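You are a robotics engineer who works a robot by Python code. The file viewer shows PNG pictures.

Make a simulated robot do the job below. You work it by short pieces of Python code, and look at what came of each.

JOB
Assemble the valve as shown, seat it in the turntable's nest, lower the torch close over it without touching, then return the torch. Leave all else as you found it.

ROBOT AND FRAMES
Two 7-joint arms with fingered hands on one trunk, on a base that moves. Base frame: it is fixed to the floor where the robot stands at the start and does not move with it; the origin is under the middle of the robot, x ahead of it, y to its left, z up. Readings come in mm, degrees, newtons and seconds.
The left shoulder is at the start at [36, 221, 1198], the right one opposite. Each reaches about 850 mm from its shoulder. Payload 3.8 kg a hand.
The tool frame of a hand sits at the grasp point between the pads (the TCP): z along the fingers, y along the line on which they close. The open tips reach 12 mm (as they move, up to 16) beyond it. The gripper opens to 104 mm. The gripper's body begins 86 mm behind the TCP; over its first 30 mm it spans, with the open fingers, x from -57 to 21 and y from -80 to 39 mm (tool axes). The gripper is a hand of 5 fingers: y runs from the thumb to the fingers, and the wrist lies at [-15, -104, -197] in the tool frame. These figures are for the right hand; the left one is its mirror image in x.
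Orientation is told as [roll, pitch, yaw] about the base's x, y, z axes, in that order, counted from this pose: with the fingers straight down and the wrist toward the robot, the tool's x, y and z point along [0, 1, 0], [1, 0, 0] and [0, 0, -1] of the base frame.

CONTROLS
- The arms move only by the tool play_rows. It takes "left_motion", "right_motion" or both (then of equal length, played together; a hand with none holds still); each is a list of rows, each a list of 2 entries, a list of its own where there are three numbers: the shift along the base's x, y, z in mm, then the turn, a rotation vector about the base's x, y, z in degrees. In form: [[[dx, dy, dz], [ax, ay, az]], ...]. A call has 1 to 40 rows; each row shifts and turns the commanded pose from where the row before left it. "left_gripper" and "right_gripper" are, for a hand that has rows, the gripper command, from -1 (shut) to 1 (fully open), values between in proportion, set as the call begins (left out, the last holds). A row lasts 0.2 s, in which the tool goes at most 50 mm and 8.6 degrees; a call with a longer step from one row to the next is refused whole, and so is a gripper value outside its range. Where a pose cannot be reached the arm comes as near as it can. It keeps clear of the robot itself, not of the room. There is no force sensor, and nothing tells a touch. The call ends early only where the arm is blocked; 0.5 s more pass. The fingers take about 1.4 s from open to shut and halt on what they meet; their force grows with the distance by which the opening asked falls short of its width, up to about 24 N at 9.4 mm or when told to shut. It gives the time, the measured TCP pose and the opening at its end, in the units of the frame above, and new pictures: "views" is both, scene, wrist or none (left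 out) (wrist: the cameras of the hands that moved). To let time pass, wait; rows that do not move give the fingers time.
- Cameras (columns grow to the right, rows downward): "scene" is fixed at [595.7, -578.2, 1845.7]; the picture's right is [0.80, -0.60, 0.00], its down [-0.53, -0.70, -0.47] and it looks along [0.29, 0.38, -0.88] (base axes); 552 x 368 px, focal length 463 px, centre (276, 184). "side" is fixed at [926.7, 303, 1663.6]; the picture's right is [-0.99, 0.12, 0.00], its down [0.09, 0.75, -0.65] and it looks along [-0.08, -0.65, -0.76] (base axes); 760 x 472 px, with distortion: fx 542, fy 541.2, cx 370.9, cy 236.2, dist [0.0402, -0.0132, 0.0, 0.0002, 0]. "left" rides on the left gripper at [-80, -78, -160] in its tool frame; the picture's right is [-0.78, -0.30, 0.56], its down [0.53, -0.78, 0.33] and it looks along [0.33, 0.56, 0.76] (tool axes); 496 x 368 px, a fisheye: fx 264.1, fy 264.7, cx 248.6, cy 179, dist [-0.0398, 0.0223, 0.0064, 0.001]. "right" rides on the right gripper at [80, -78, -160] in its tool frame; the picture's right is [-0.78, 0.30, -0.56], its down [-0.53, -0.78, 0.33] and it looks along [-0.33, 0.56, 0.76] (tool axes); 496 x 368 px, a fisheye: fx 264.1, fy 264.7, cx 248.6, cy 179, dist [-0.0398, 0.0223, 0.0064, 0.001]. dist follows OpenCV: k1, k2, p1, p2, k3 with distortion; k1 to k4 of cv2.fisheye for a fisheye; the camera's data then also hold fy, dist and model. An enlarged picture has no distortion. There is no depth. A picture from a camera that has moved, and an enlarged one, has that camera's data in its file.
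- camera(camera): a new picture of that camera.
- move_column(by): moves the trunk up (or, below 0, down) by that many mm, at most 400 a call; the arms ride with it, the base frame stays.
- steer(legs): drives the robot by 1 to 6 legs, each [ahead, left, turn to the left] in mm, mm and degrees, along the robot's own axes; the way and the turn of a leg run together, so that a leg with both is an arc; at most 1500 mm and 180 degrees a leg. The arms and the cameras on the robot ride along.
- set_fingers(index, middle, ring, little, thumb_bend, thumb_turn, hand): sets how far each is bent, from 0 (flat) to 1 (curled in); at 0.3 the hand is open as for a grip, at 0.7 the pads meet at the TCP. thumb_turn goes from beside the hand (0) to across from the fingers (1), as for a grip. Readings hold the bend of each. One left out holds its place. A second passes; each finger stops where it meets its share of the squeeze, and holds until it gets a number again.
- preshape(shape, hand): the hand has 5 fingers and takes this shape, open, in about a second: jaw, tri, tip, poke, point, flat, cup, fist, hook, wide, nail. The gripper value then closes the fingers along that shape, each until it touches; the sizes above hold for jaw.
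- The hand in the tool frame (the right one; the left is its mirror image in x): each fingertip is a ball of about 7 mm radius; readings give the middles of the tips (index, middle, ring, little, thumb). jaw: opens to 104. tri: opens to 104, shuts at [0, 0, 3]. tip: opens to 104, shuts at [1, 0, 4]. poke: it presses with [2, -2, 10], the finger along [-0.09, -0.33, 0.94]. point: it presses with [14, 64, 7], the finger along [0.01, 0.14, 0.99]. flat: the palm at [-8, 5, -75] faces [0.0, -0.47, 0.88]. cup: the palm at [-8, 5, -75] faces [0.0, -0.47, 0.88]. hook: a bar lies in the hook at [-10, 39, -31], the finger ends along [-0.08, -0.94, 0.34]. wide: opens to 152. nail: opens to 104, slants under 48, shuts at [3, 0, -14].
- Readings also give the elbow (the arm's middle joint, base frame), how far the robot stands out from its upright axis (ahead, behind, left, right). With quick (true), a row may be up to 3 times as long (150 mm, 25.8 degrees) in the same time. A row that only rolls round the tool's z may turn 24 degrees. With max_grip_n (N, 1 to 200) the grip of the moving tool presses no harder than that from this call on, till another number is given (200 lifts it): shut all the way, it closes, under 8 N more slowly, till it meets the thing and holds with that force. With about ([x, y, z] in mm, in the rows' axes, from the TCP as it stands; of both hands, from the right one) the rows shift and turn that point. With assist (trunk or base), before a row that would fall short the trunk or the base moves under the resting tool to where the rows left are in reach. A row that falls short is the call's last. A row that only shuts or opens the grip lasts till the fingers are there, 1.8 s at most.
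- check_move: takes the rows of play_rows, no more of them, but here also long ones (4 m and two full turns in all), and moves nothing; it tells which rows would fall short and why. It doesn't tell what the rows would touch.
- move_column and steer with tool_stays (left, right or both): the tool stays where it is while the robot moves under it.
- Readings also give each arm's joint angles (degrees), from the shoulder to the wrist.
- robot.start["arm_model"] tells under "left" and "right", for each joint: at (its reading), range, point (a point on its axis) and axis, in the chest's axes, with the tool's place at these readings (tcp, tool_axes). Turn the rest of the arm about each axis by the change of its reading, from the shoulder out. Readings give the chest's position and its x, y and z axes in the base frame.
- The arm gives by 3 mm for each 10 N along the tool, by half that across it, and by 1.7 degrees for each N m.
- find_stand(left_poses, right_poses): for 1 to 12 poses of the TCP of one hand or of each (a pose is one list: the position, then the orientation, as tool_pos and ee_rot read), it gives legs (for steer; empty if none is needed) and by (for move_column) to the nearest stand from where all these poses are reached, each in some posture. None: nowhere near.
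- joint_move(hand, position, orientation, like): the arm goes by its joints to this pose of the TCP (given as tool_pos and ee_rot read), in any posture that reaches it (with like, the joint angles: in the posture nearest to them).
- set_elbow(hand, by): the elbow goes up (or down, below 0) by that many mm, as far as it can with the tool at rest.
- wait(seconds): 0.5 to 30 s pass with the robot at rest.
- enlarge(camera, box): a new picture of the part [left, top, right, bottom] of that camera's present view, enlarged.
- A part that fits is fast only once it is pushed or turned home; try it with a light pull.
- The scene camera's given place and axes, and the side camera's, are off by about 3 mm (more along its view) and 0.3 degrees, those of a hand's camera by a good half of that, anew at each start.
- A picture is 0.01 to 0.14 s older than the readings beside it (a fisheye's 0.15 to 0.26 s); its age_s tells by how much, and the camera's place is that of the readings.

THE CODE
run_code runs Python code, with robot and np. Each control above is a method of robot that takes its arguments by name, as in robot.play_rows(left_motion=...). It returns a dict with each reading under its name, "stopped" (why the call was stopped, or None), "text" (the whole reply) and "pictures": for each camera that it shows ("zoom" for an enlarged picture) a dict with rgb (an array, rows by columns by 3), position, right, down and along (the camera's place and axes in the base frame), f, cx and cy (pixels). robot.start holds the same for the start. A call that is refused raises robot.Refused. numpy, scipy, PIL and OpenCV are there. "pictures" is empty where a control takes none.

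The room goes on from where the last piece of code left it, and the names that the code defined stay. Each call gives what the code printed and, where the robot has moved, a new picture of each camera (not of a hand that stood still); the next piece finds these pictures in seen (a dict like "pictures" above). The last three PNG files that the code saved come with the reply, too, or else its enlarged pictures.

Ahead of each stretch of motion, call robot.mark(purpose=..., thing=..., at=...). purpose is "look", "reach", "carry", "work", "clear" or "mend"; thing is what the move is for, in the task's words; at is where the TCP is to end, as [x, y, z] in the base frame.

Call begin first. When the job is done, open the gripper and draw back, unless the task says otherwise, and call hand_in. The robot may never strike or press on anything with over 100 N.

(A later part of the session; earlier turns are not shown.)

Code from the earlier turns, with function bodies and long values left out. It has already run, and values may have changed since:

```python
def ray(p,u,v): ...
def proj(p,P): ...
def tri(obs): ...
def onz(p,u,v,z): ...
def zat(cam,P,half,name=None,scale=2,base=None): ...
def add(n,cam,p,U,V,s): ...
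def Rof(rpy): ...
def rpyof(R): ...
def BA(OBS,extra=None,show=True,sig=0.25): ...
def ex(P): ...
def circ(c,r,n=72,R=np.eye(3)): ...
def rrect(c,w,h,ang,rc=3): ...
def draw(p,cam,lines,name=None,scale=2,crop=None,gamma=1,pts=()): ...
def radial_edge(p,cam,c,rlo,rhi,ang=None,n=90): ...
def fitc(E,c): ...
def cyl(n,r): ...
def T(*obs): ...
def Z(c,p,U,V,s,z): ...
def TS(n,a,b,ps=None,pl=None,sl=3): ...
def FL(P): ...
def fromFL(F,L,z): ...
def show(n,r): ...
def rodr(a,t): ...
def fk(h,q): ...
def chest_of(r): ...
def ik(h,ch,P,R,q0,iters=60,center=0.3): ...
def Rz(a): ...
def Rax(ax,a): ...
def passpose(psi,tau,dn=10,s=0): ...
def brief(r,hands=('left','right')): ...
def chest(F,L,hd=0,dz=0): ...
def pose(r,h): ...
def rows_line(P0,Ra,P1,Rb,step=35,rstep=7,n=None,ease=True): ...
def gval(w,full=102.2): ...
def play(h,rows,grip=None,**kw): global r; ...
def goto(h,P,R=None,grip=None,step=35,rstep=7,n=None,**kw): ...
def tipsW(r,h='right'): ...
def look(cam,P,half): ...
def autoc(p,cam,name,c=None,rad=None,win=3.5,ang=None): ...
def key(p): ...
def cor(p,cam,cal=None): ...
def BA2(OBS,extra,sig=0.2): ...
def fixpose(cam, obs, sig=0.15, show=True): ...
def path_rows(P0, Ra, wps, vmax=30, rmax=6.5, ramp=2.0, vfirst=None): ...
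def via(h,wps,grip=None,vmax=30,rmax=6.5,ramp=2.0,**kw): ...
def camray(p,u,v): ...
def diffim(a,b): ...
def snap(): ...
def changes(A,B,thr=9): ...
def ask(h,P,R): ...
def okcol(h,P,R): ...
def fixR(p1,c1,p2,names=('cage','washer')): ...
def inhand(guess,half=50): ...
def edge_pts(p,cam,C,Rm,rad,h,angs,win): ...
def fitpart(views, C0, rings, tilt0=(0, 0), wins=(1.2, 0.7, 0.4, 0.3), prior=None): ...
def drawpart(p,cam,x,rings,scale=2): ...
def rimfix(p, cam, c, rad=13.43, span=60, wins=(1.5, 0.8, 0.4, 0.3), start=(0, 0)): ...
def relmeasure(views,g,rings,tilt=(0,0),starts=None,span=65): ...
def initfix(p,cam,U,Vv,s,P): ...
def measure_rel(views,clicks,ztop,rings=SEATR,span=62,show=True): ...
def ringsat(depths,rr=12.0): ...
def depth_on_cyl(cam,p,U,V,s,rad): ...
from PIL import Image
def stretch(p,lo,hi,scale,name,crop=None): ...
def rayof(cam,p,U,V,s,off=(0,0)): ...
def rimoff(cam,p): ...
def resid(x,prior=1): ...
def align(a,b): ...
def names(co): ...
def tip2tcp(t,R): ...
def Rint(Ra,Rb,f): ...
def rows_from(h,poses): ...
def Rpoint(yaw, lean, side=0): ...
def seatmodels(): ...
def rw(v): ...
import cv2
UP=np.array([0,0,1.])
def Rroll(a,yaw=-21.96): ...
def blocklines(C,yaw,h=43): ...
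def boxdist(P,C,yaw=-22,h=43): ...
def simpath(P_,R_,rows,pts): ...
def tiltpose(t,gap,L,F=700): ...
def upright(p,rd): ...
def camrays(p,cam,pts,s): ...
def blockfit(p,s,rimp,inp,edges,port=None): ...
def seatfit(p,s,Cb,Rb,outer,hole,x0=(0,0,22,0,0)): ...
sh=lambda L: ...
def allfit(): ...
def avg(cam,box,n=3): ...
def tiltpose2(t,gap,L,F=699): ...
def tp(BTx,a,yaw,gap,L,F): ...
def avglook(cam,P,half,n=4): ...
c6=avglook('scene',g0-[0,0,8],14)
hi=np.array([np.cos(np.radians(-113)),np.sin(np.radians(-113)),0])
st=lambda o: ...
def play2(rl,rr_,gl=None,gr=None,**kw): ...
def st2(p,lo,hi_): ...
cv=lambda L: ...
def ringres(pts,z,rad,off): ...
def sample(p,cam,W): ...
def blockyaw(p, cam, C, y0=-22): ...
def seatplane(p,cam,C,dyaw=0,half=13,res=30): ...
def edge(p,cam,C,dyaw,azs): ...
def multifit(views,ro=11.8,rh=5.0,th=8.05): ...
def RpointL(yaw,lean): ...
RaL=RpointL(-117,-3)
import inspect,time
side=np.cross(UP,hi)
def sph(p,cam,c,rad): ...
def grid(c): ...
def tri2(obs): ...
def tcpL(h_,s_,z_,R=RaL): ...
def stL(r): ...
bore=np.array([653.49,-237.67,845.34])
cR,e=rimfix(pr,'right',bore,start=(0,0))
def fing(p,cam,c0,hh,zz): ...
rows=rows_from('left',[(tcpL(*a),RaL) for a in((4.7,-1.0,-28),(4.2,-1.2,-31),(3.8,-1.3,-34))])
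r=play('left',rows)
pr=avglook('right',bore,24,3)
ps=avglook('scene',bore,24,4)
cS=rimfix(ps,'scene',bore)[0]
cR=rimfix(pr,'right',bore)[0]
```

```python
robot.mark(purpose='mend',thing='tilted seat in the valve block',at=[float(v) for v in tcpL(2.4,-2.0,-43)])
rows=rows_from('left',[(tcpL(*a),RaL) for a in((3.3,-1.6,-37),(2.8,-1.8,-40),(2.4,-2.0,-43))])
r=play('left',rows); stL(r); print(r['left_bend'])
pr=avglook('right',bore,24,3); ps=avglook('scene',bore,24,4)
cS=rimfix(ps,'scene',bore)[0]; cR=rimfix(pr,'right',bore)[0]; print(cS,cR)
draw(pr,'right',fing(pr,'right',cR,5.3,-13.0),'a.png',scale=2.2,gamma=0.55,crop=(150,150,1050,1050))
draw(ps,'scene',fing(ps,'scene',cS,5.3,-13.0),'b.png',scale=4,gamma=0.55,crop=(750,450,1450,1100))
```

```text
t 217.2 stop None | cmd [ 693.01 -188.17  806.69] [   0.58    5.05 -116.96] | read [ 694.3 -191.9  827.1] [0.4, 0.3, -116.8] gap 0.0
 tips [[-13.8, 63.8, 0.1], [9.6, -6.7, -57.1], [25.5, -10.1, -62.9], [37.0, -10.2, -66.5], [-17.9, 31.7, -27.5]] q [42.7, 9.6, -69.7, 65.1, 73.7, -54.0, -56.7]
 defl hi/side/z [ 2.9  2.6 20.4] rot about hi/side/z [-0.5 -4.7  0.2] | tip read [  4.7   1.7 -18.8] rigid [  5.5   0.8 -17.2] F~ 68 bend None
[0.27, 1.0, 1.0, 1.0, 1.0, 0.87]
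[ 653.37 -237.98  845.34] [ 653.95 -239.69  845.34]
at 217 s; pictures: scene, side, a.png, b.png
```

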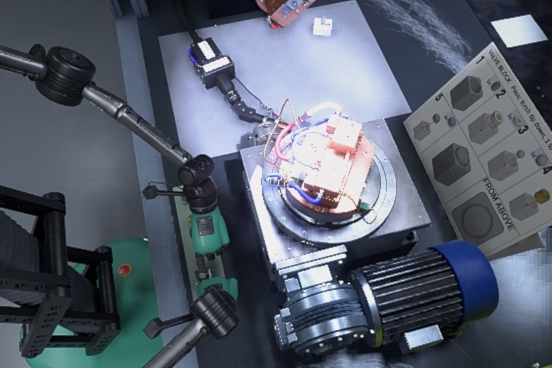

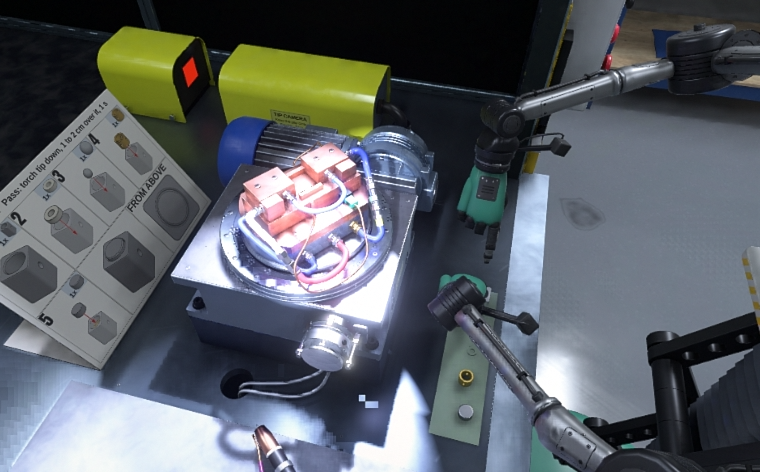

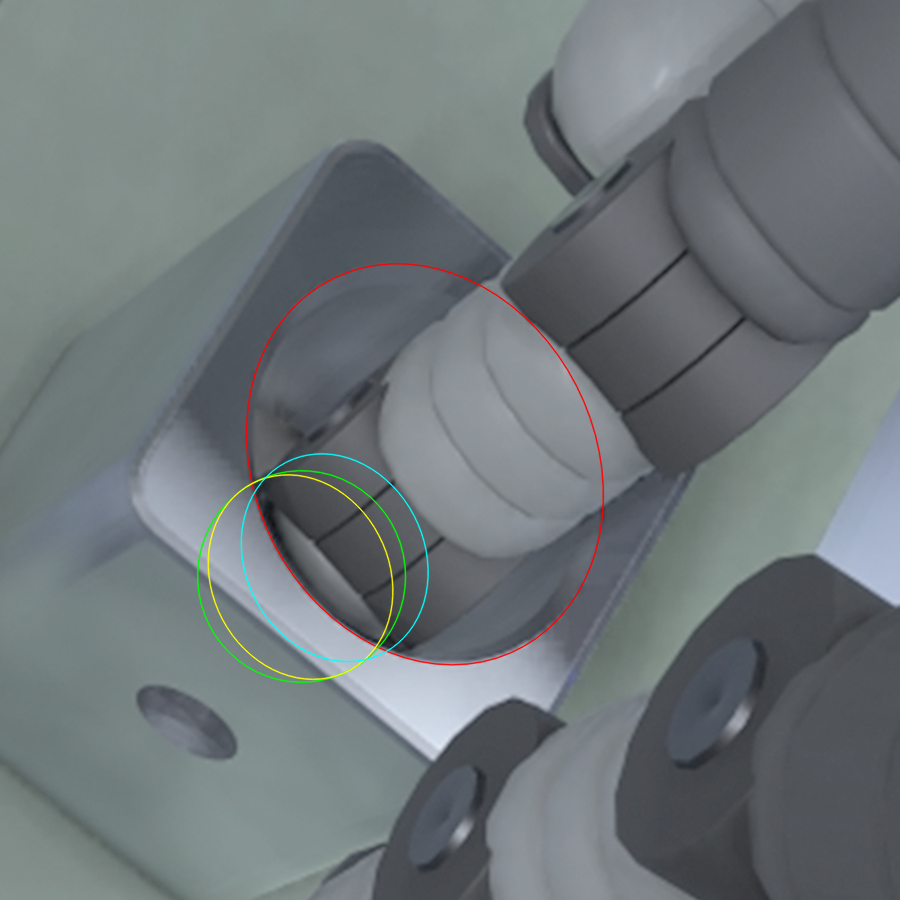

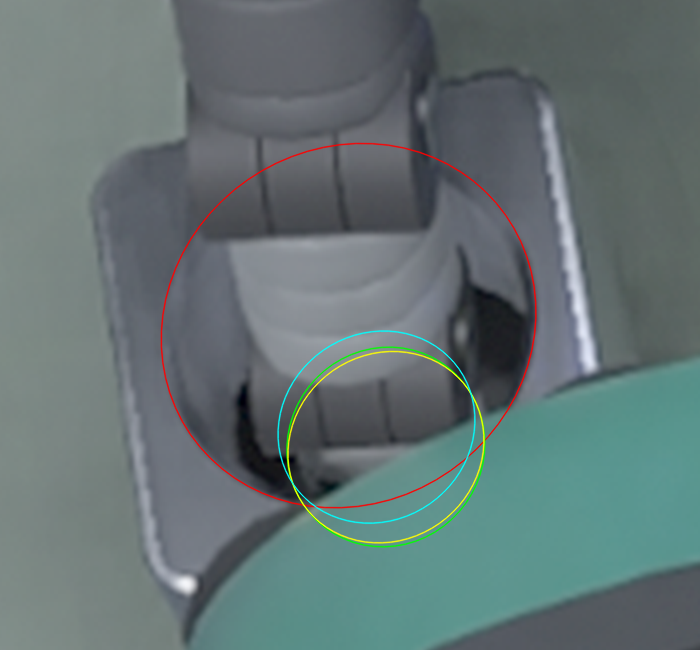

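```python
robot.mark(purpose='mend',thing='tilted seat in the valve block',at=[float(v) for v in tcpL(2.3,-2.2,-47)])
rows=rows_from('left',[(tcpL(*a),RaL) for a in((2.4,-2.1,-45),(2.3,-2.2,-47))])
r=play('left',rows); stL(r); print(r['left_bend'])
pr=avglook('right',bore,24,3); ps=avglook('scene',bore,24,4)
cS=rimfix(ps,'scene',bore)[0]; cR=rimfix(pr,'right',bore)[0]; print(cS,cR)
draw(pr,'right',fing(pr,'right',cR,5.3,-13.0),'a.png',scale=2.2,gamma=0.55,crop=(150,150,1050,1050))
draw(ps,'scene',fing(ps,'scene',cS,5.3,-13.0),'b.png',scale=4,gamma=0.55,crop=(750,450,1450,1100))
```

```text
t 218.1 stop None | cmd [ 692.87 -188.    802.69] [   0.58    5.05 -116.96] | read [ 694.9 -192.6  826.5] [0.3, -0.6, -117.0] gap 96.0
 tips [[-13.9, 62.1, -0.9], [9.6, -6.7, -57.1], [25.5, -10.1, -62.9], [37.0, -10.2, -66.5], [-17.9, 31.7, -27.5]] q [42.3, 9.4, -69.3, 64.5, 74.5, -53.6, -57.9]
 defl hi/side/z [ 3.4  3.7 23.8] rot about hi/side/z [-0.7 -5.6 -0. ] | tip read [  3.3   2.3 -17.4] rigid [  5.8   1.4 -16.7] F~ 79 bend None
[0.28, 1.0, 1.0, 1.0, 1.0, 0.87]
[ 653.46 -238.11  845.34] [ 652.   -237.91  845.34]
at 218 s; pictures: scene, left, side, a.png, b.png
```

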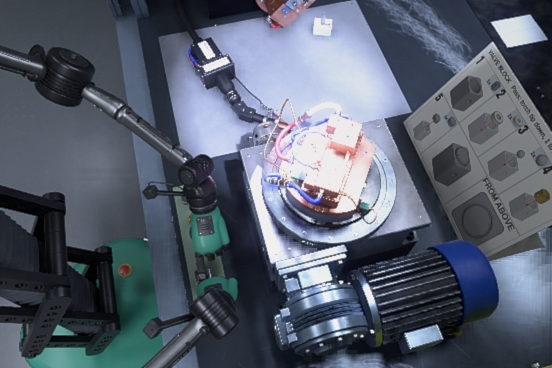

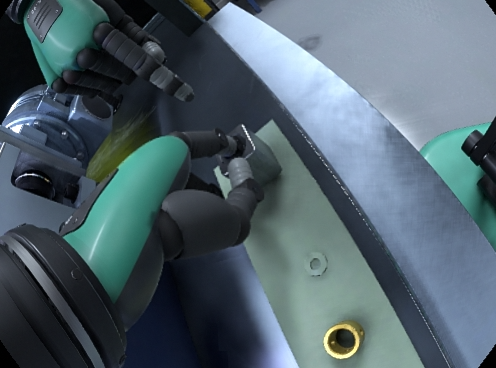

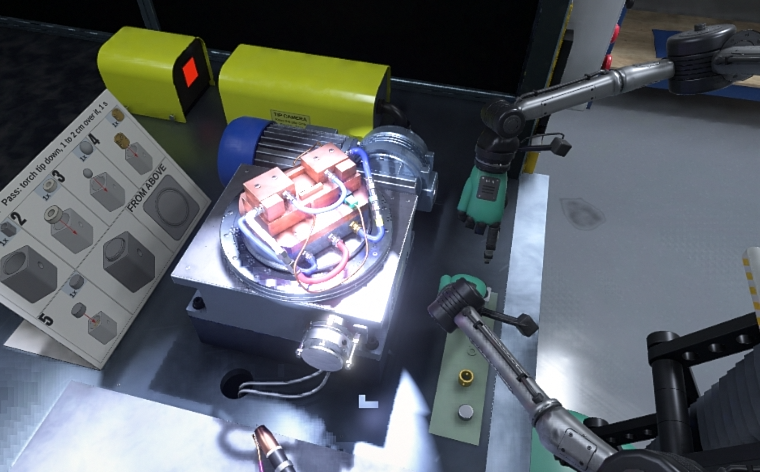

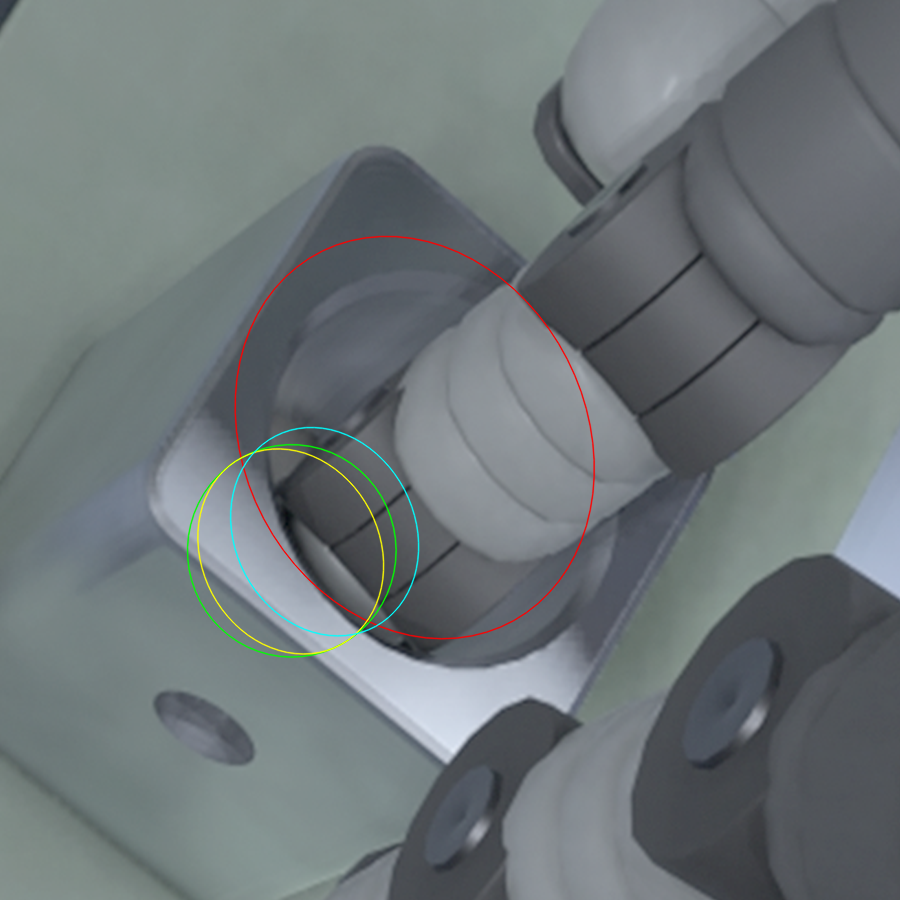

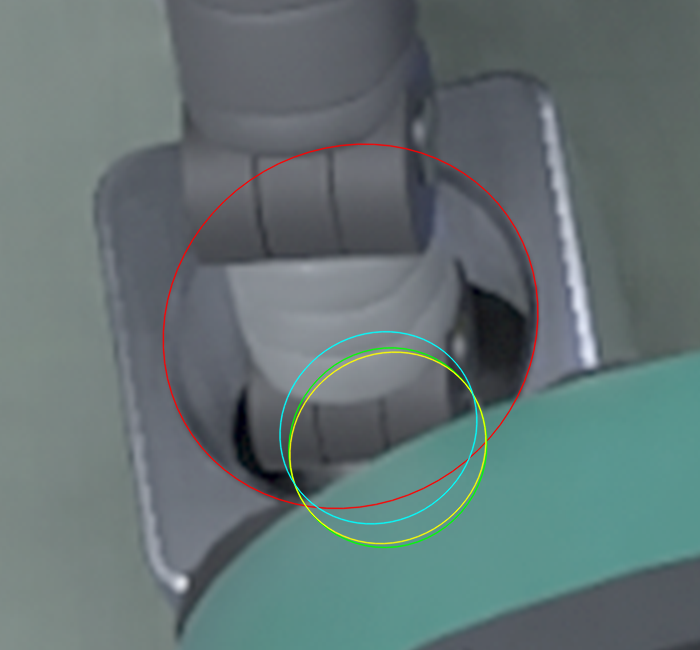

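```python
robot.mark(purpose='mend',thing='tilted seat in the valve block',at=[float(v) for v in tcpL(0,0,24)])
rows=rows_from('left',[(tcpL(*a),RaL) for a in((2.4,-1.9,-41),(3.4,-1.4,-33),(4.2,-0.9,-25),(4.5,-0.6,-18),(4.4,-0.4,-13),(3.6,-0.2,-8),(2.0,0,1),(0.5,0,12),(-2,0,21),(-4,0,25))])
r=play('left',rows); stL(r); print(r['left_bend'])
pr=avglook('right',bore,22,4); ps=avglook('scene',bore,22,6)
cS=rimfix(ps,'scene',bore)[0]; cR=rimfix(pr,'right',bore)[0]; print(cS,cR)
stretch(pr,20,130,1.9,'a.png'); stretch(ps,20,130,2.2,'b.png')
```

```text
t 220.5 stop None | cmd [ 697.35 -183.06  874.69] [   0.58    5.05 -116.96] | read [ 697.4 -183.1  875.5] [0.5, 5.0, -116.8] gap 0.1
 tips [[-14.2, 62.5, -0.5], [9.6, -6.7, -57.1], [25.5, -10.1, -62.9], [37.0, -10.2, -66.5], [-17.9, 31.7, -27.5]] q [47.5, 13.8, -71.8, 76.6, 69.5, -60.5, -44.3]
 defl hi/side/z [0.  0.1 0.8] rot about hi/side/z [-0.1 -0.   0.2] | tip read [-6.2  0.8 25.1] rigid [-3.9  0.2 25.9] F~ 3 bend None
[0.29, 1.0, 1.0, 1.0, 1.0, 0.87]
[ 652.76 -237.23  845.34] [ 654.85 -238.31  845.34]
at 221 s; pictures: scene, right, left, side, a.png, b.png
```

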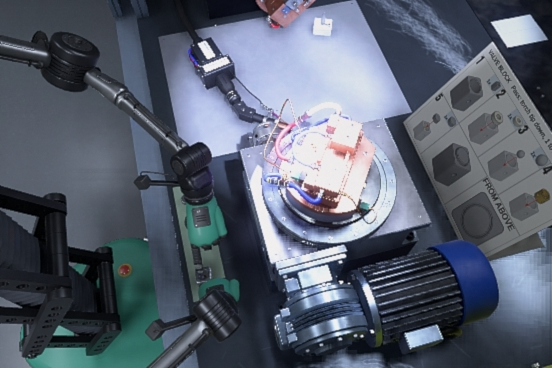

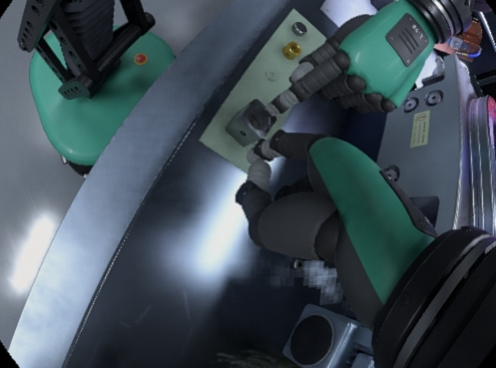

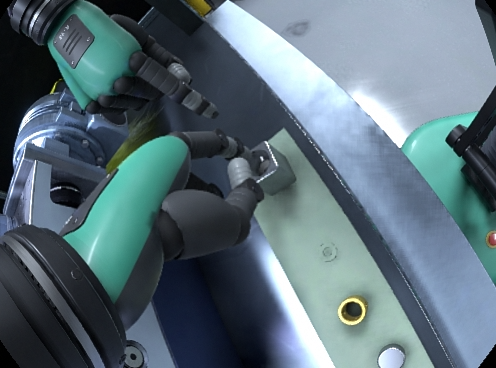

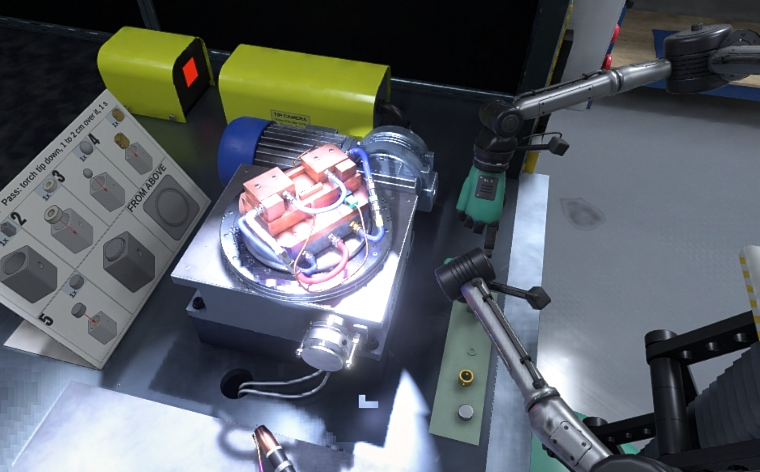

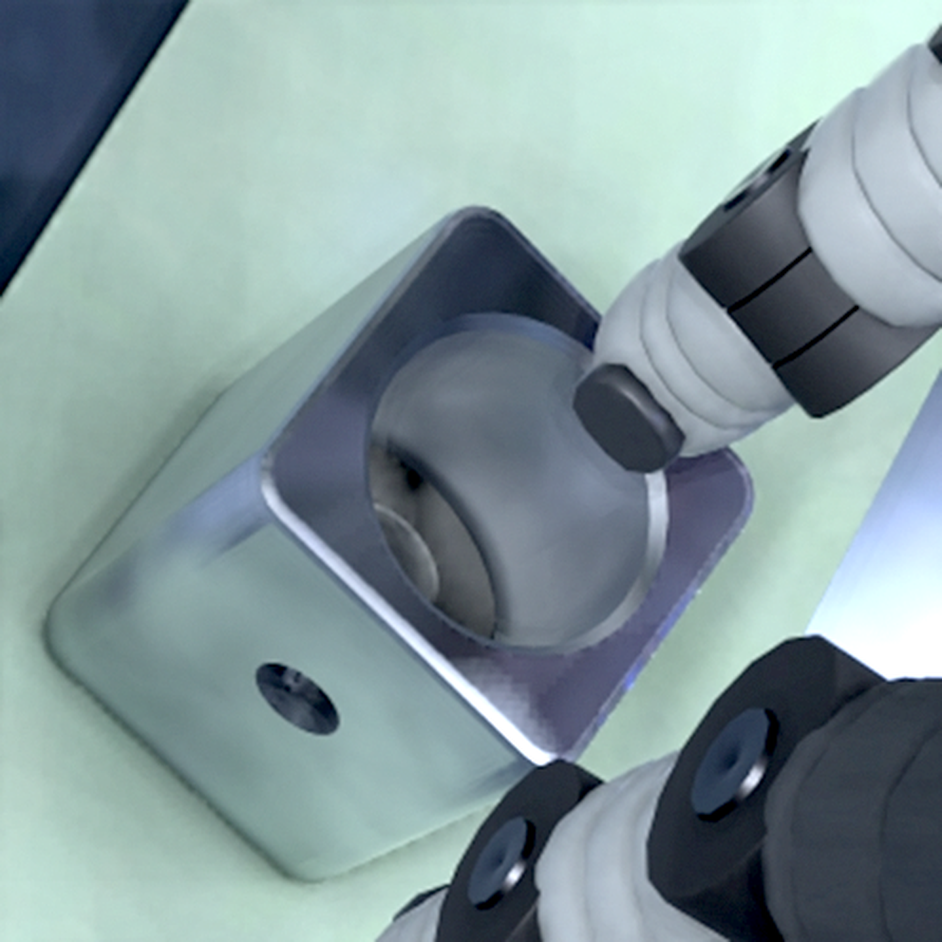

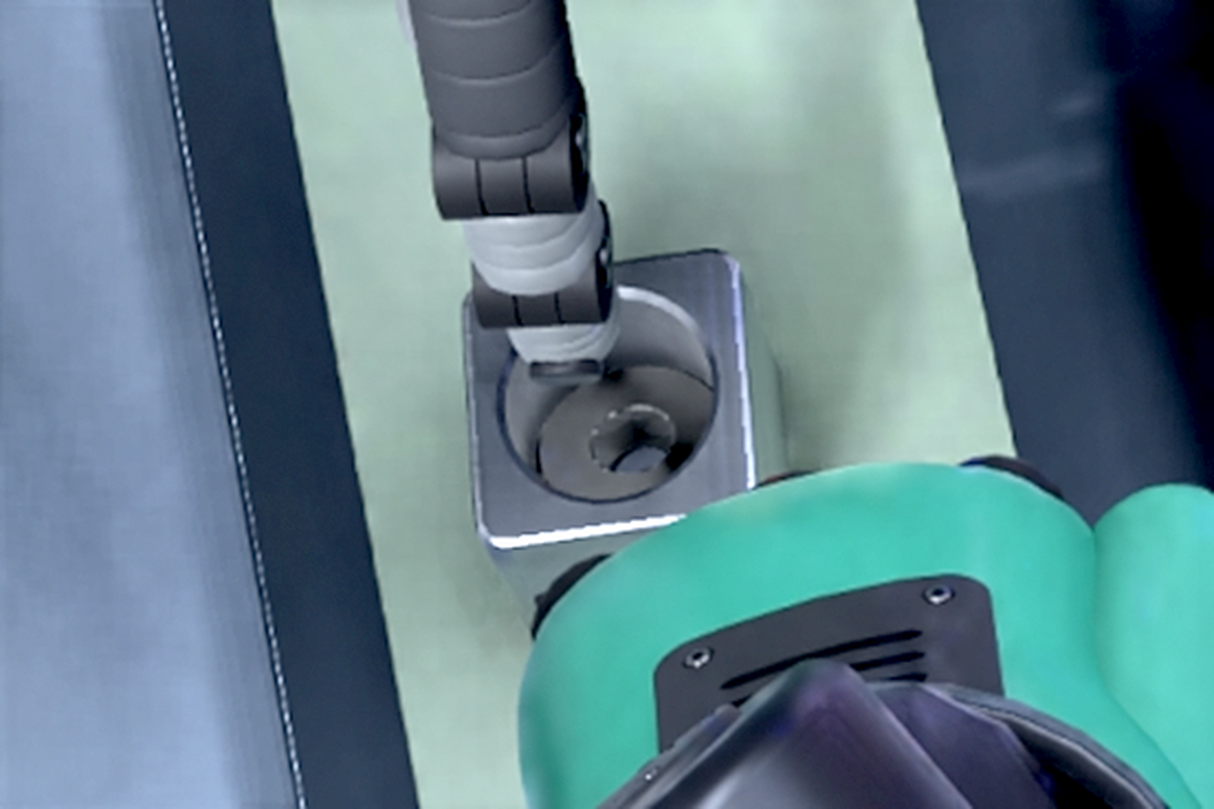

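```python
bore=cS.copy()
def seatm(c0,tilt,az,floor=35.0):
    t=np.radians(tilt); h_=np.array([np.cos(np.radians(az)),np.sin(np.radians(az)),0]); n=UP*np.cos(t)-h_*np.sin(t)
    mid=c0+UP*(-floor+12*np.sin(t)+4*np.cos(t)); R=align(UP,n)
    return [circ(mid+3.8*n,11.8,R=R),circ(mid+4*n,5.2,R=R),circ(mid-3.7*n,5.0,R=R)]
pr=avglook('right',bore+[0,0,-6],13,6); ps=avglook('scene',bore+[0,0,-6],13,8)
cS=rimfix(ps,'scene',bore)[0]; cR=rimfix(pr,'right',cR)[0]; print(cS,cR)
def st(p,lo=20,hi_=130):
    q=dict(p); q['rgb']=(np.clip((p['rgb'].astype(float)-lo)/(hi_-lo),0,1)**0.7*255).astype(np.uint8); return q
a=draw(st(pr),'right',[circ(cR,13.4)]+seatm(cR,24.7,-115,35.3),None,scale=1.6)
b=draw(st(pr),'right',[circ(cR,13.4)]+seatm(cR,18,-115,35.3),None,scale=1.6)
Image.fromarray(np.hstack([a,b])).save('a.png')
a=draw(st(ps),'scene',[circ(cS,13.4)]+seatm(cS,24.7,-115,35.3),None,scale=2.6,crop=(330,100,1100,870))
b=draw(st(ps),'scene',[circ(cS,13.4)]+seatm(cS,18,-115,35.3),None,scale=2.6,crop=(330,100,1100,870))
Image.fromarray(np.hstack([a,b])).save('b.png')
```

```text
[ 651.88 -236.72  845.34] [ 654.75 -238.29  845.34]
at 221 s; pictures: a.png, b.png
```

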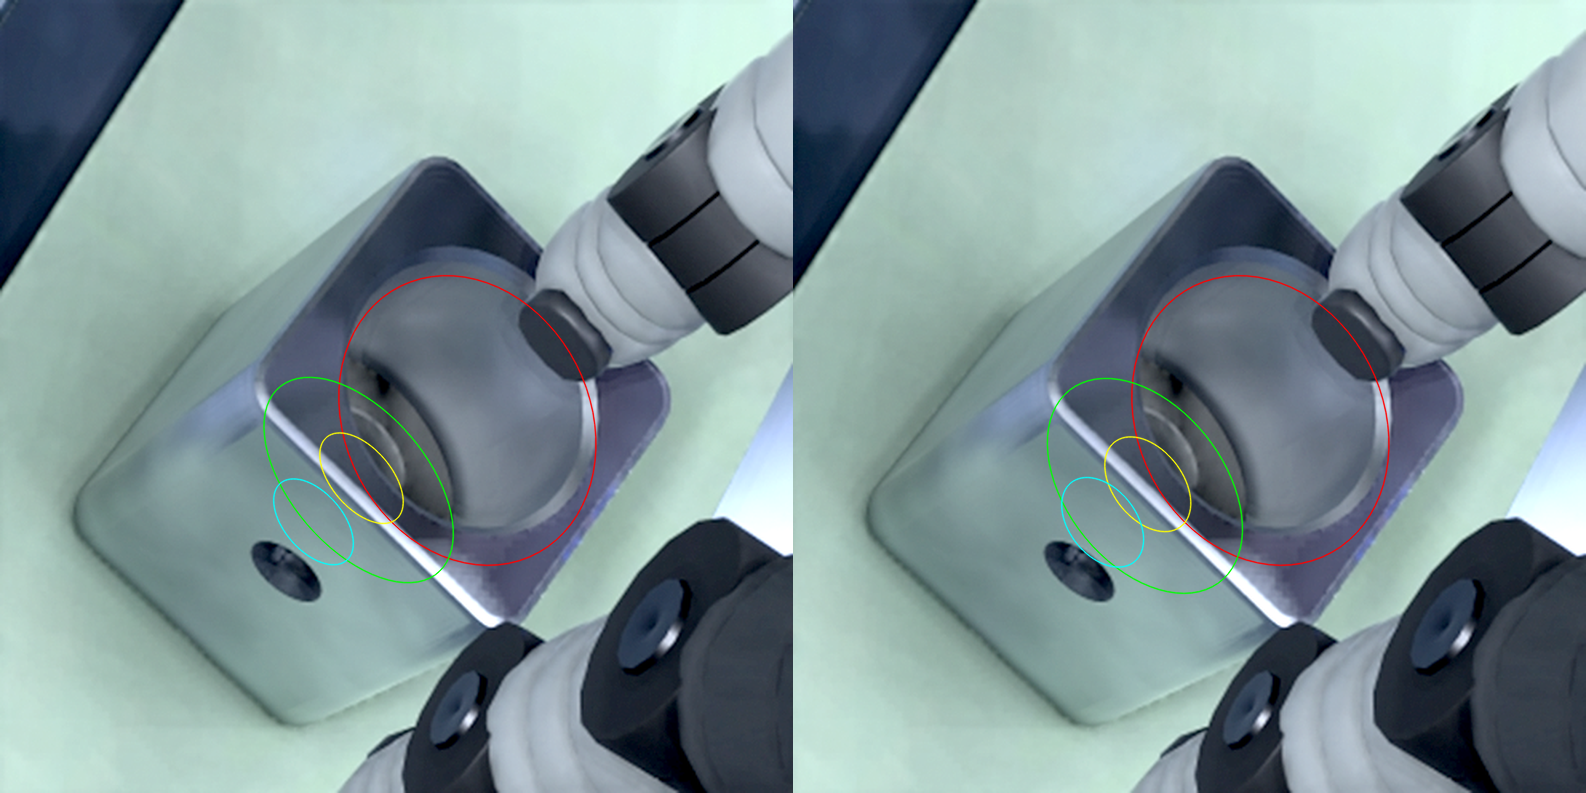

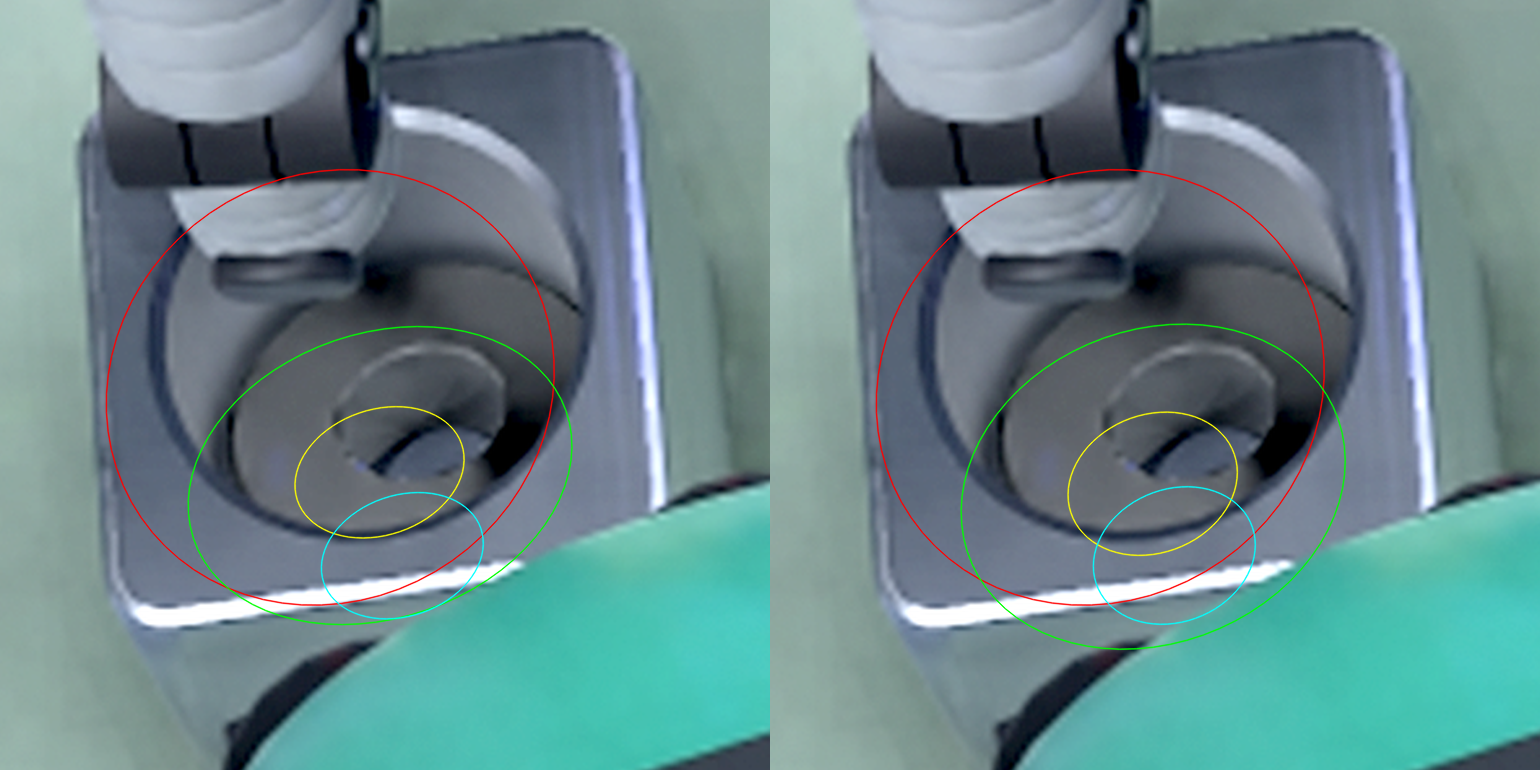

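```python
def ray2z(p,cam,uv,s,z):
    o,D=camrays(p,cam,[uv],s); return o+D[0]*((z-o[2])/D[0][2])
c0=ray2z(ps,'scene',(372+330,321+100),2.6,845.34); cS,e=rimfix(ps,'scene',c0,wins=(0.8,0.4,0.3)); print(c0,cS,e)
c0=ray2z(pr,'right',(471,392),1.6,845.34); cR,e=rimfix(pr,'right',c0,wins=(0.8,0.4,0.3)); print(c0,cR,e)
bore=cS.copy()
a=draw(st(pr),'right',[circ(cR,13.4)]+seatm(cR,24.7,-115,35.3),None,scale=3.2,crop=(550,430,1320,1200))
b=draw(st(pr),'right',[circ(cR,13.4)]+seatm(cR,18,-115,35.3),None,scale=3.2,crop=(550,430,1320,1200))
Image.fromarray(np.hstack([a,b])).save('a.png')
a=draw(st(ps),'scene',[circ(cS,13.4)]+seatm(cS,24.7,-115,35.3),None,scale=2.6,crop=(330,100,1100,870))
b=draw(st(ps),'scene',[circ(cS,13.4)]+seatm(cS,18,-115,35.3),None,scale=2.6,crop=(330,100,1100,870))
Image.fromarray(np.hstack([a,b])).save('b.png')
```

```text
[ 656.03 -234.77  845.34] [ 655.93 -234.91  845.34] 0.010665083280123541
[ 654.44 -235.63  845.34] [ 654.67 -234.91  845.34] 0.03990744167073168
at 221 s; pictures: a.png, b.png
```

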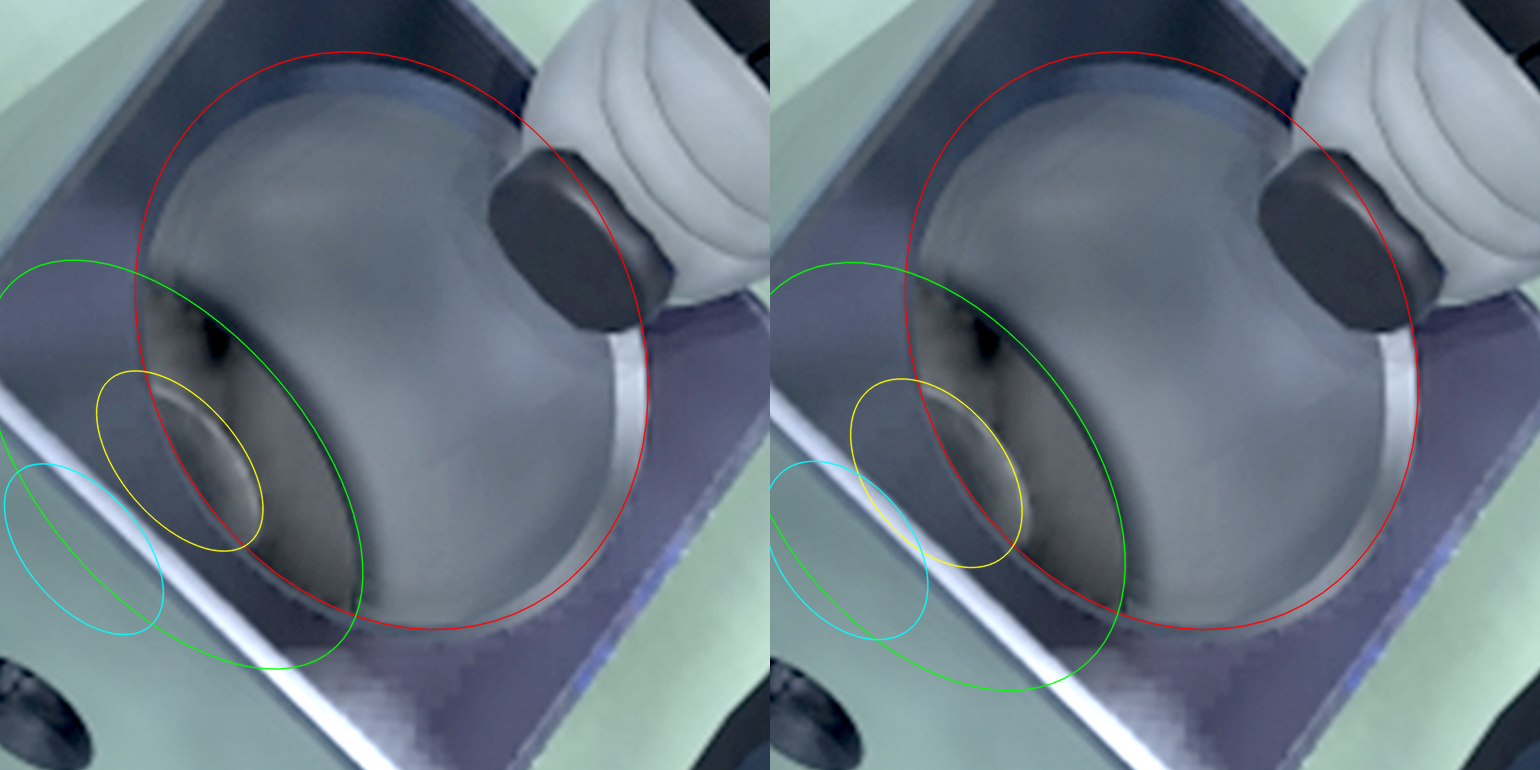

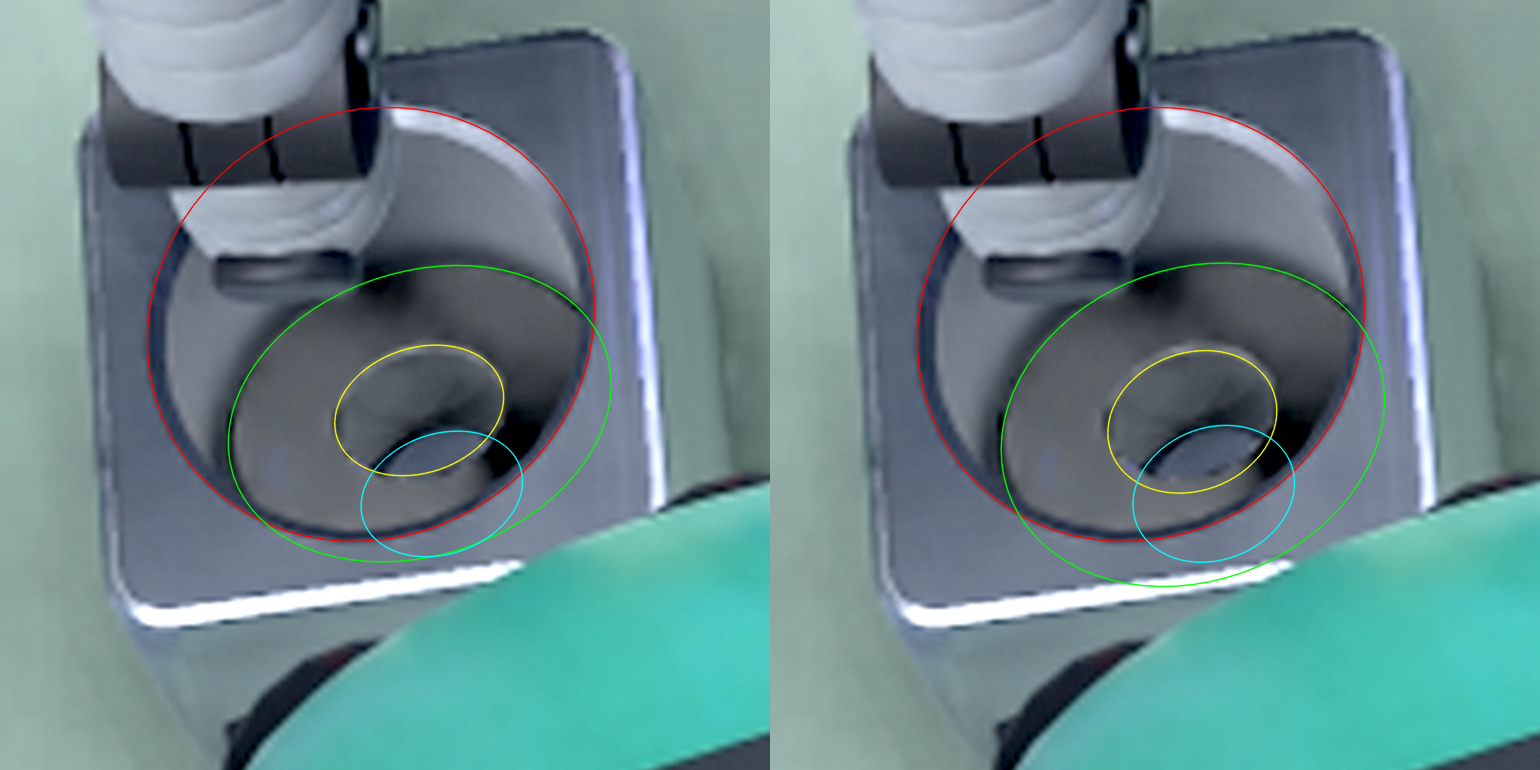

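```python
o=np.array([330,100]); o2=np.array([550,430])
def sh(L,o): return [tuple(np.array(p)+o) for p in L]
V=[dict(p=ps,cam='scene',s=2.6,
   rim=sh([(148,340),(160,410),(200,475),(270,525),(350,542),(430,532),(510,487),(570,410),(595,310),(570,212),(500,137),(420,108)],o),
   outer=sh([(232,412),(231,450),(268,342),(450,263),(500,268),(545,288),(580,312)],o),
   hole=sh([(352,375),(380,355),(420,343),(460,345),(490,362),(506,395),(335,420),(343,448),(365,469),(400,482),(440,479)],o),
   bot=sh([(376,468),(403,442),(440,427),(470,426)],o)),
  dict(p=pr,cam='right',s=3.2,
   rim=sh([(141,300),(152,390),(190,475),(250,553),(340,618),(430,638),(530,618),(610,545),(647,430),(350,60),(260,78),(180,150)],o2),
   outer=sh([(190,290),(250,340),(300,405),(338,480),(358,560)],o2),
   hole=sh([(160,387),(200,412),(235,455),(256,505)],o2))]
x=multifit(V)
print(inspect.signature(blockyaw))
for yw in (-22.7,-27,-30):
    pass
ps2=avglook('scene',bore,24,4)
draw(ps2,'scene',blocklines(bore,-28),'a.png',scale=3,gamma=0.6,crop=(450,250,1250,950))
```

```text
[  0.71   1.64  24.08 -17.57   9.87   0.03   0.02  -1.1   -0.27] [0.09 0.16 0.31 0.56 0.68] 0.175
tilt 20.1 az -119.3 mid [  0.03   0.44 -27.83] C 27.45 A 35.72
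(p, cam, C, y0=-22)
at 221 s; pictures: a.png
```

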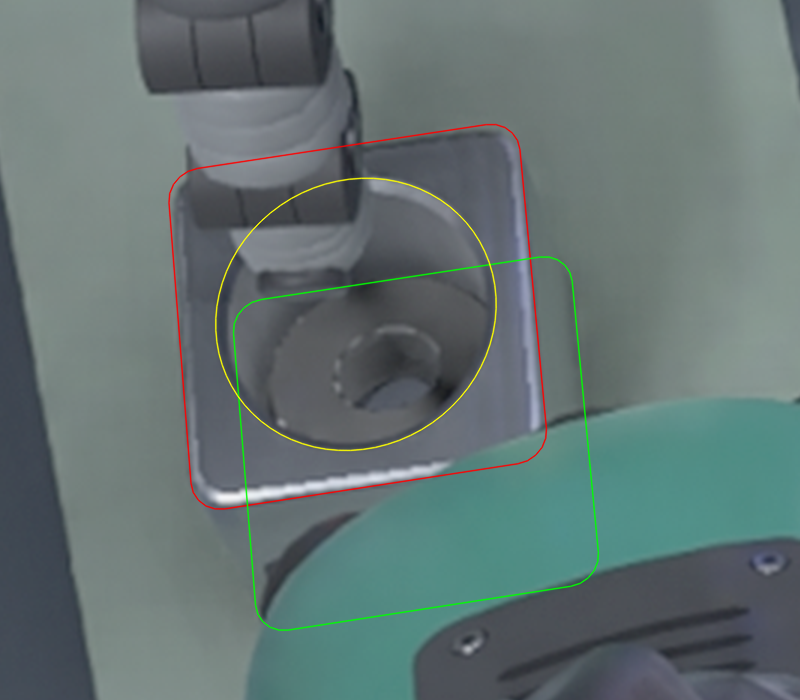

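```python
spos=ps['position']
found=[]
def scan(name,v,depth=0):
    if isinstance(v,dict):
        if 'rgb' in v and 'position' in v:
            if np.linalg.norm(np.array(v['position'])-np.array(spos))<1: found.append((name,v))
        elif depth<3:
            for k,w in list(v.items()): scan(f'{name}.{k}',w,depth+1)
    elif isinstance(v,(list,tuple)) and depth<3 and len(v)<30:
        for i,w in enumerate(v): scan(f'{name}[{i}]',w,depth+1)
for k,v in list(globals().items()):
    if not k.startswith('_') and k not in('found',): scan(k,v)
tiles=[]
for n,v in found:
    if v['f']>1500:
        uv=proj(cor(v,'scene'),[bore])[0]
        if 0<uv[0]<552 and 0<uv[1]<368:
            print(n,round(v['f']),np.round(uv)); 
            im=st(v)['rgb']; I=Image.fromarray(im).crop((int(uv[0]-90),int(uv[1]-90),int(uv[0]+90),int(uv[1]+90))).resize((300,300),Image.LANCZOS)
            a=np.array(I); cv2.putText(a,n,(5,20),0,0.6,(255,255,0),2); tiles.append(a)
while len(tiles)%5: tiles.append(np.zeros((300,300,3),np.uint8))
Image.fromarray(np.vstack([np.hstack(tiles[i:i+5]) for i in range(0,len(tiles),5)])).save('a.png')
```

```text
zb_scene 3405 [258. 151.]
p 5320 [288. 201.]
V[0].p 6548 [270. 163.]
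G.v.v.zb_scene 3405 [258. 151.]
G.v.v.p 5320 [288. 201.]
G.v.v.ps 6548 [270. 163.]
G.v.v.ps2 3547 [269. 188.]
G.v.v.pa 7402 [293. 288.]
G.v.v.q1c 2660 [276. 181.]
G.v.v.q3c 3869 [276. 171.]
G.v.v.c6 6080 [263. 177.]
G.v.v.ps_old 3547 [276. 180.]
G.v.zb_scene 3405 [258. 151.]
G.v.p 5320 [288. 201.]
G.v.G.zb_scene 3405 [258. 151.]
G.v.G.p 5320 [288. 201.]
G.v.G.ps 6548 [270. 163.]
G.v.G.ps2 3547 [269. 188.]
G.v.G.pa 7402 [293. 288.]
G.v.G.q1c 2660 [276. 181.]
G.v.G.q3c 3869 [276. 171.]
G.v.G.c6 6080 [263. 177.]
G.v.G.ps_old 3547 [276. 180.]
G.v.ps 6548 [270. 163.]
G.v.ps2 3547 [269. 188.]
G.v.acc[0] 7402 [293. 288.]
G.v.acc[1] 7402 [293. 288.]
G.v.acc[2] 7402 [293. 288.]
G.v.acc[3] 7402 [293. 288.]
G.v.acc[4] 7402 [293. 288.]
G.v.acc[5] 7402 [293. 288.]
G.v.pa 7402 [293. 288.]
G.v.q1c 2660 [276. 181.]
G.v.q3c 3869 [276. 171.]
G.v.c6 6080 [263. 177.]
G.v.ps_old 3547 [276. 180.]
G.zb_scene 3405 [258. 151.]
G.p 5320 [288. 201.]
G.V[0].p 6548 [270. 163.]
G.G.v.zb_scene 3405 [258. 151.]
G.G.v.p 5320 [288. 201.]
G.G.v.ps 6548 [270. 163.]
G.G.v.ps2 3547 [269. 188.]
G.G.v.pa 7402 [293. 288.]
G.G.v.q1c 2660 [276. 181.]
G.G.v.q3c 3869 [276. 171.]
G.G.v.c6 6080 [263. 177.]
G.G.v.ps_old 3547 [276. 180.]
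G.G.zb_scene 3405 [258. 151.]
G.G.p 5320 [288. 201.]
G.G.G.zb_scene 3405 [258. 151.]
G.G.G.p 5320 [288. 201.]
G.G.G.ps 6548 [270. 163.]
G.G.G.ps2 3547 [269. 188.]
G.G.G.pa 7402 [293. 288.]
G.G.G.q1c 2660 [276. 181.]
G.G.G.q3c 3869 [276. 171.]
G.G.G.c6 6080 [263. 177.]
G.G.G.ps_old 3547 [276. 180.]
G.G.ps 6548 [270. 163.]
G.G.ps2 3547 [269. 188.]
G.G.acc[0] 7402 [293. 288.]
G.G.acc[1] 7402 [293. 288.]
G.G.acc[2] 7402 [293. 288.]
G.G.acc[3] 7402 [293. 288.]
G.G.acc[4] 7402 [293. 288.]
G.G.acc[5] 7402 [293. 288.]
G.G.pa 7402 [293. 288.]
G.G.q1c 2660 [276. 181.]
G.G.q3c 3869 [276. 171.]
G.G.c6 6080 [263. 177.]
G.G.ps_old 3547 [276. 180.]
G.ps 6548 [270. 163.]
G.ps2 3547 [269. 188.]
G.acc[0] 7402 [293. 288.]
G.acc[1] 7402 [293. 288.]
G.acc[2] 7402 [293. 288.]
G.acc[3] 7402 [293. 288.]
G.acc[4] 7402 [293. 288.]
G.acc[5] 7402 [293. 288.]
G.pa 7402 [293. 288.]
G.q1c 2660 [276. 181.]
G.q3c 3869 [276. 171.]
G.c6 6080 [263. 177.]
G.ps_old 3547 [276. 180.]
ps 6548 [270. 163.]
ps2 3547 [269. 188.]
acc[0] 7402 [293. 288.]
acc[1] 7402 [293. 288.]
acc[2] 7402 [293. 288.]
acc[3] 7402 [293. 288.]
acc[4] 7402 [293. 288.]
acc[5] 7402 [293. 288.]
pa 7402 [293. 288.]
q1c 2660 [276. 181.]
q3c 3869 [276. 171.]
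c6 6080 [263. 177.]
ps_old 3547 [276. 180.]
at 221 s; pictures: none, as the robot has not moved
```

```python
def rect(v,C,half=20,n=480,zz=0):
    # resample picture on the horizontal plane through C, axes: side (right), hi (down)
    g=(np.arange(n)+0.5)/n*2*half-half; A,B=np.meshgrid(g,g)
    P=C+A[...,None]*side+B[...,None]*hi; uv=proj(cor(v,'scene'),P.reshape(-1,3)).reshape(n,n,2).astype(np.float32)-0.5
    return cv2.remap(st(v)['rgb'],uv[...,0],uv[...,1],cv2.INTER_CUBIC)
pnow=avglook('scene',bore+[0,0,-6],16,10)
tiles=[]
for n in ('zb_scene','p','pa','q1c','q3c','c6','ps','pnow'):
    a=rect(globals()[n],bore,30,380); cv2.putText(a,n,(5,20),0,0.6,(255,255,0),2); tiles.append(a)
Image.fromarray(np.vstack([np.hstack(tiles[:4]),np.hstack(tiles[4:])])).save('a.png')
```

```text
at 221 s; pictures: a.png
```

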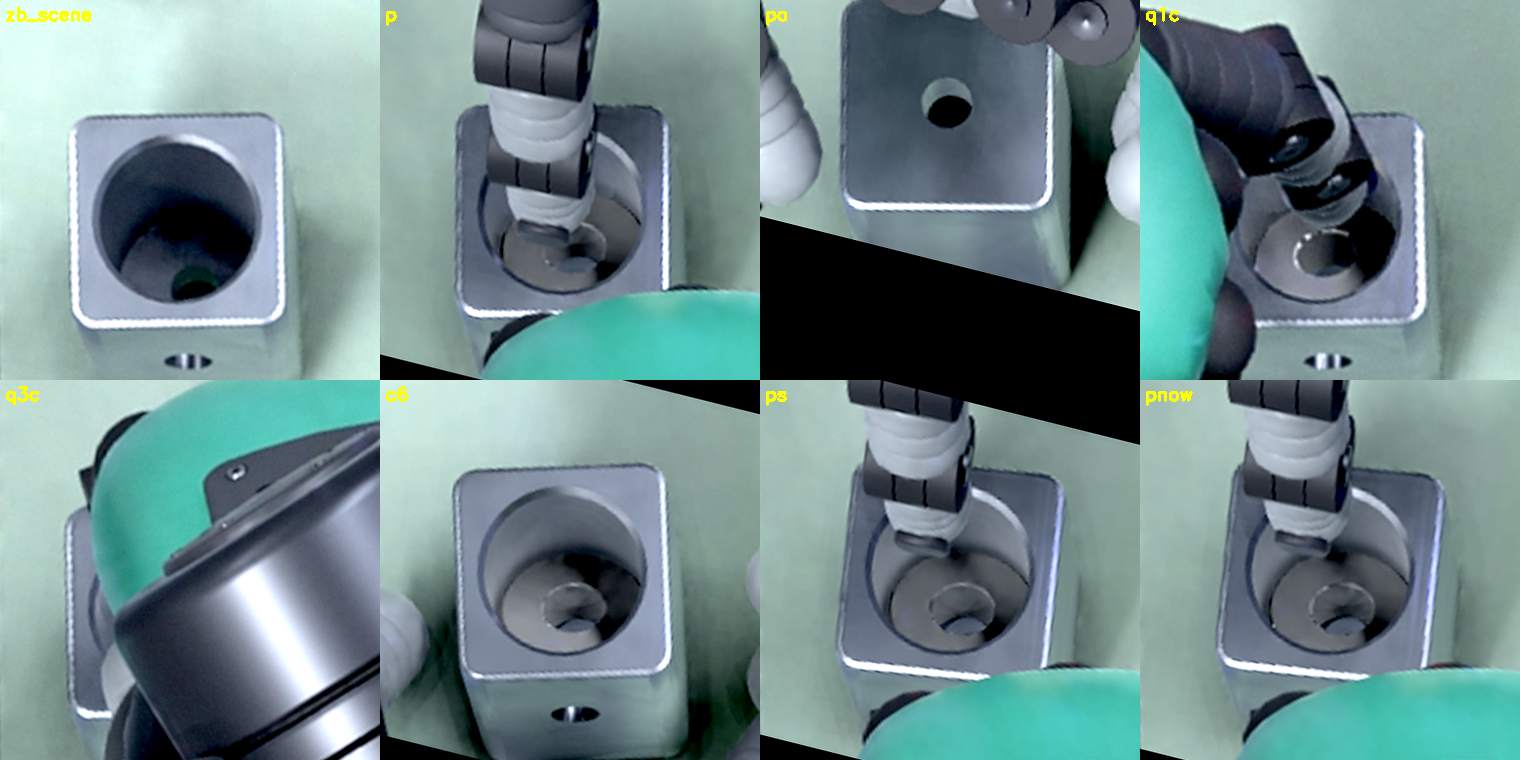

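```python
def rimauto(v,c0):
    best=None
    for dx in np.arange(-6,6.1,1.5):
        for dy in np.arange(-6,6.1,1.5):
            try:
                c,e=rimfix(v,'scene',c0+[dx,dy,0],wins=(0.9,0.4,0.3))
            except Exception: continue
            if best is None or e<best[1]: best=(c,e)
    return best
c6c=rimfix(c6,'scene',bore+side*(563-380-190)/6.33+hi*(570-380-190)/6.33,wins=(0.8,0.4,0.3)); cnow=rimfix(pnow,'scene',bore,wins=(0.5,0.3)); print(c6c,cnow)
A_=rect(c6,c6c[0]+hi*4,13,780); B_=rect(pnow,cnow[0]+hi*4,13,780)
im=np.hstack([A_,B_]).copy()
for y in range(0,780,60): cv2.line(im,(740,y),(820,y),(255,0,0),1); cv2.putText(im,str(y),(760,y-2),0,0.4,(255,255,0),1)
Image.fromarray(im).save('a.png')
```

```text
(array([ 654.74, -234.6 ,  845.34]), np.float64(0.010251673732005336)) (array([ 655.93, -234.9 ,  845.34]), np.float64(0.012588368718671522))
at 221 s; pictures: a.png
```

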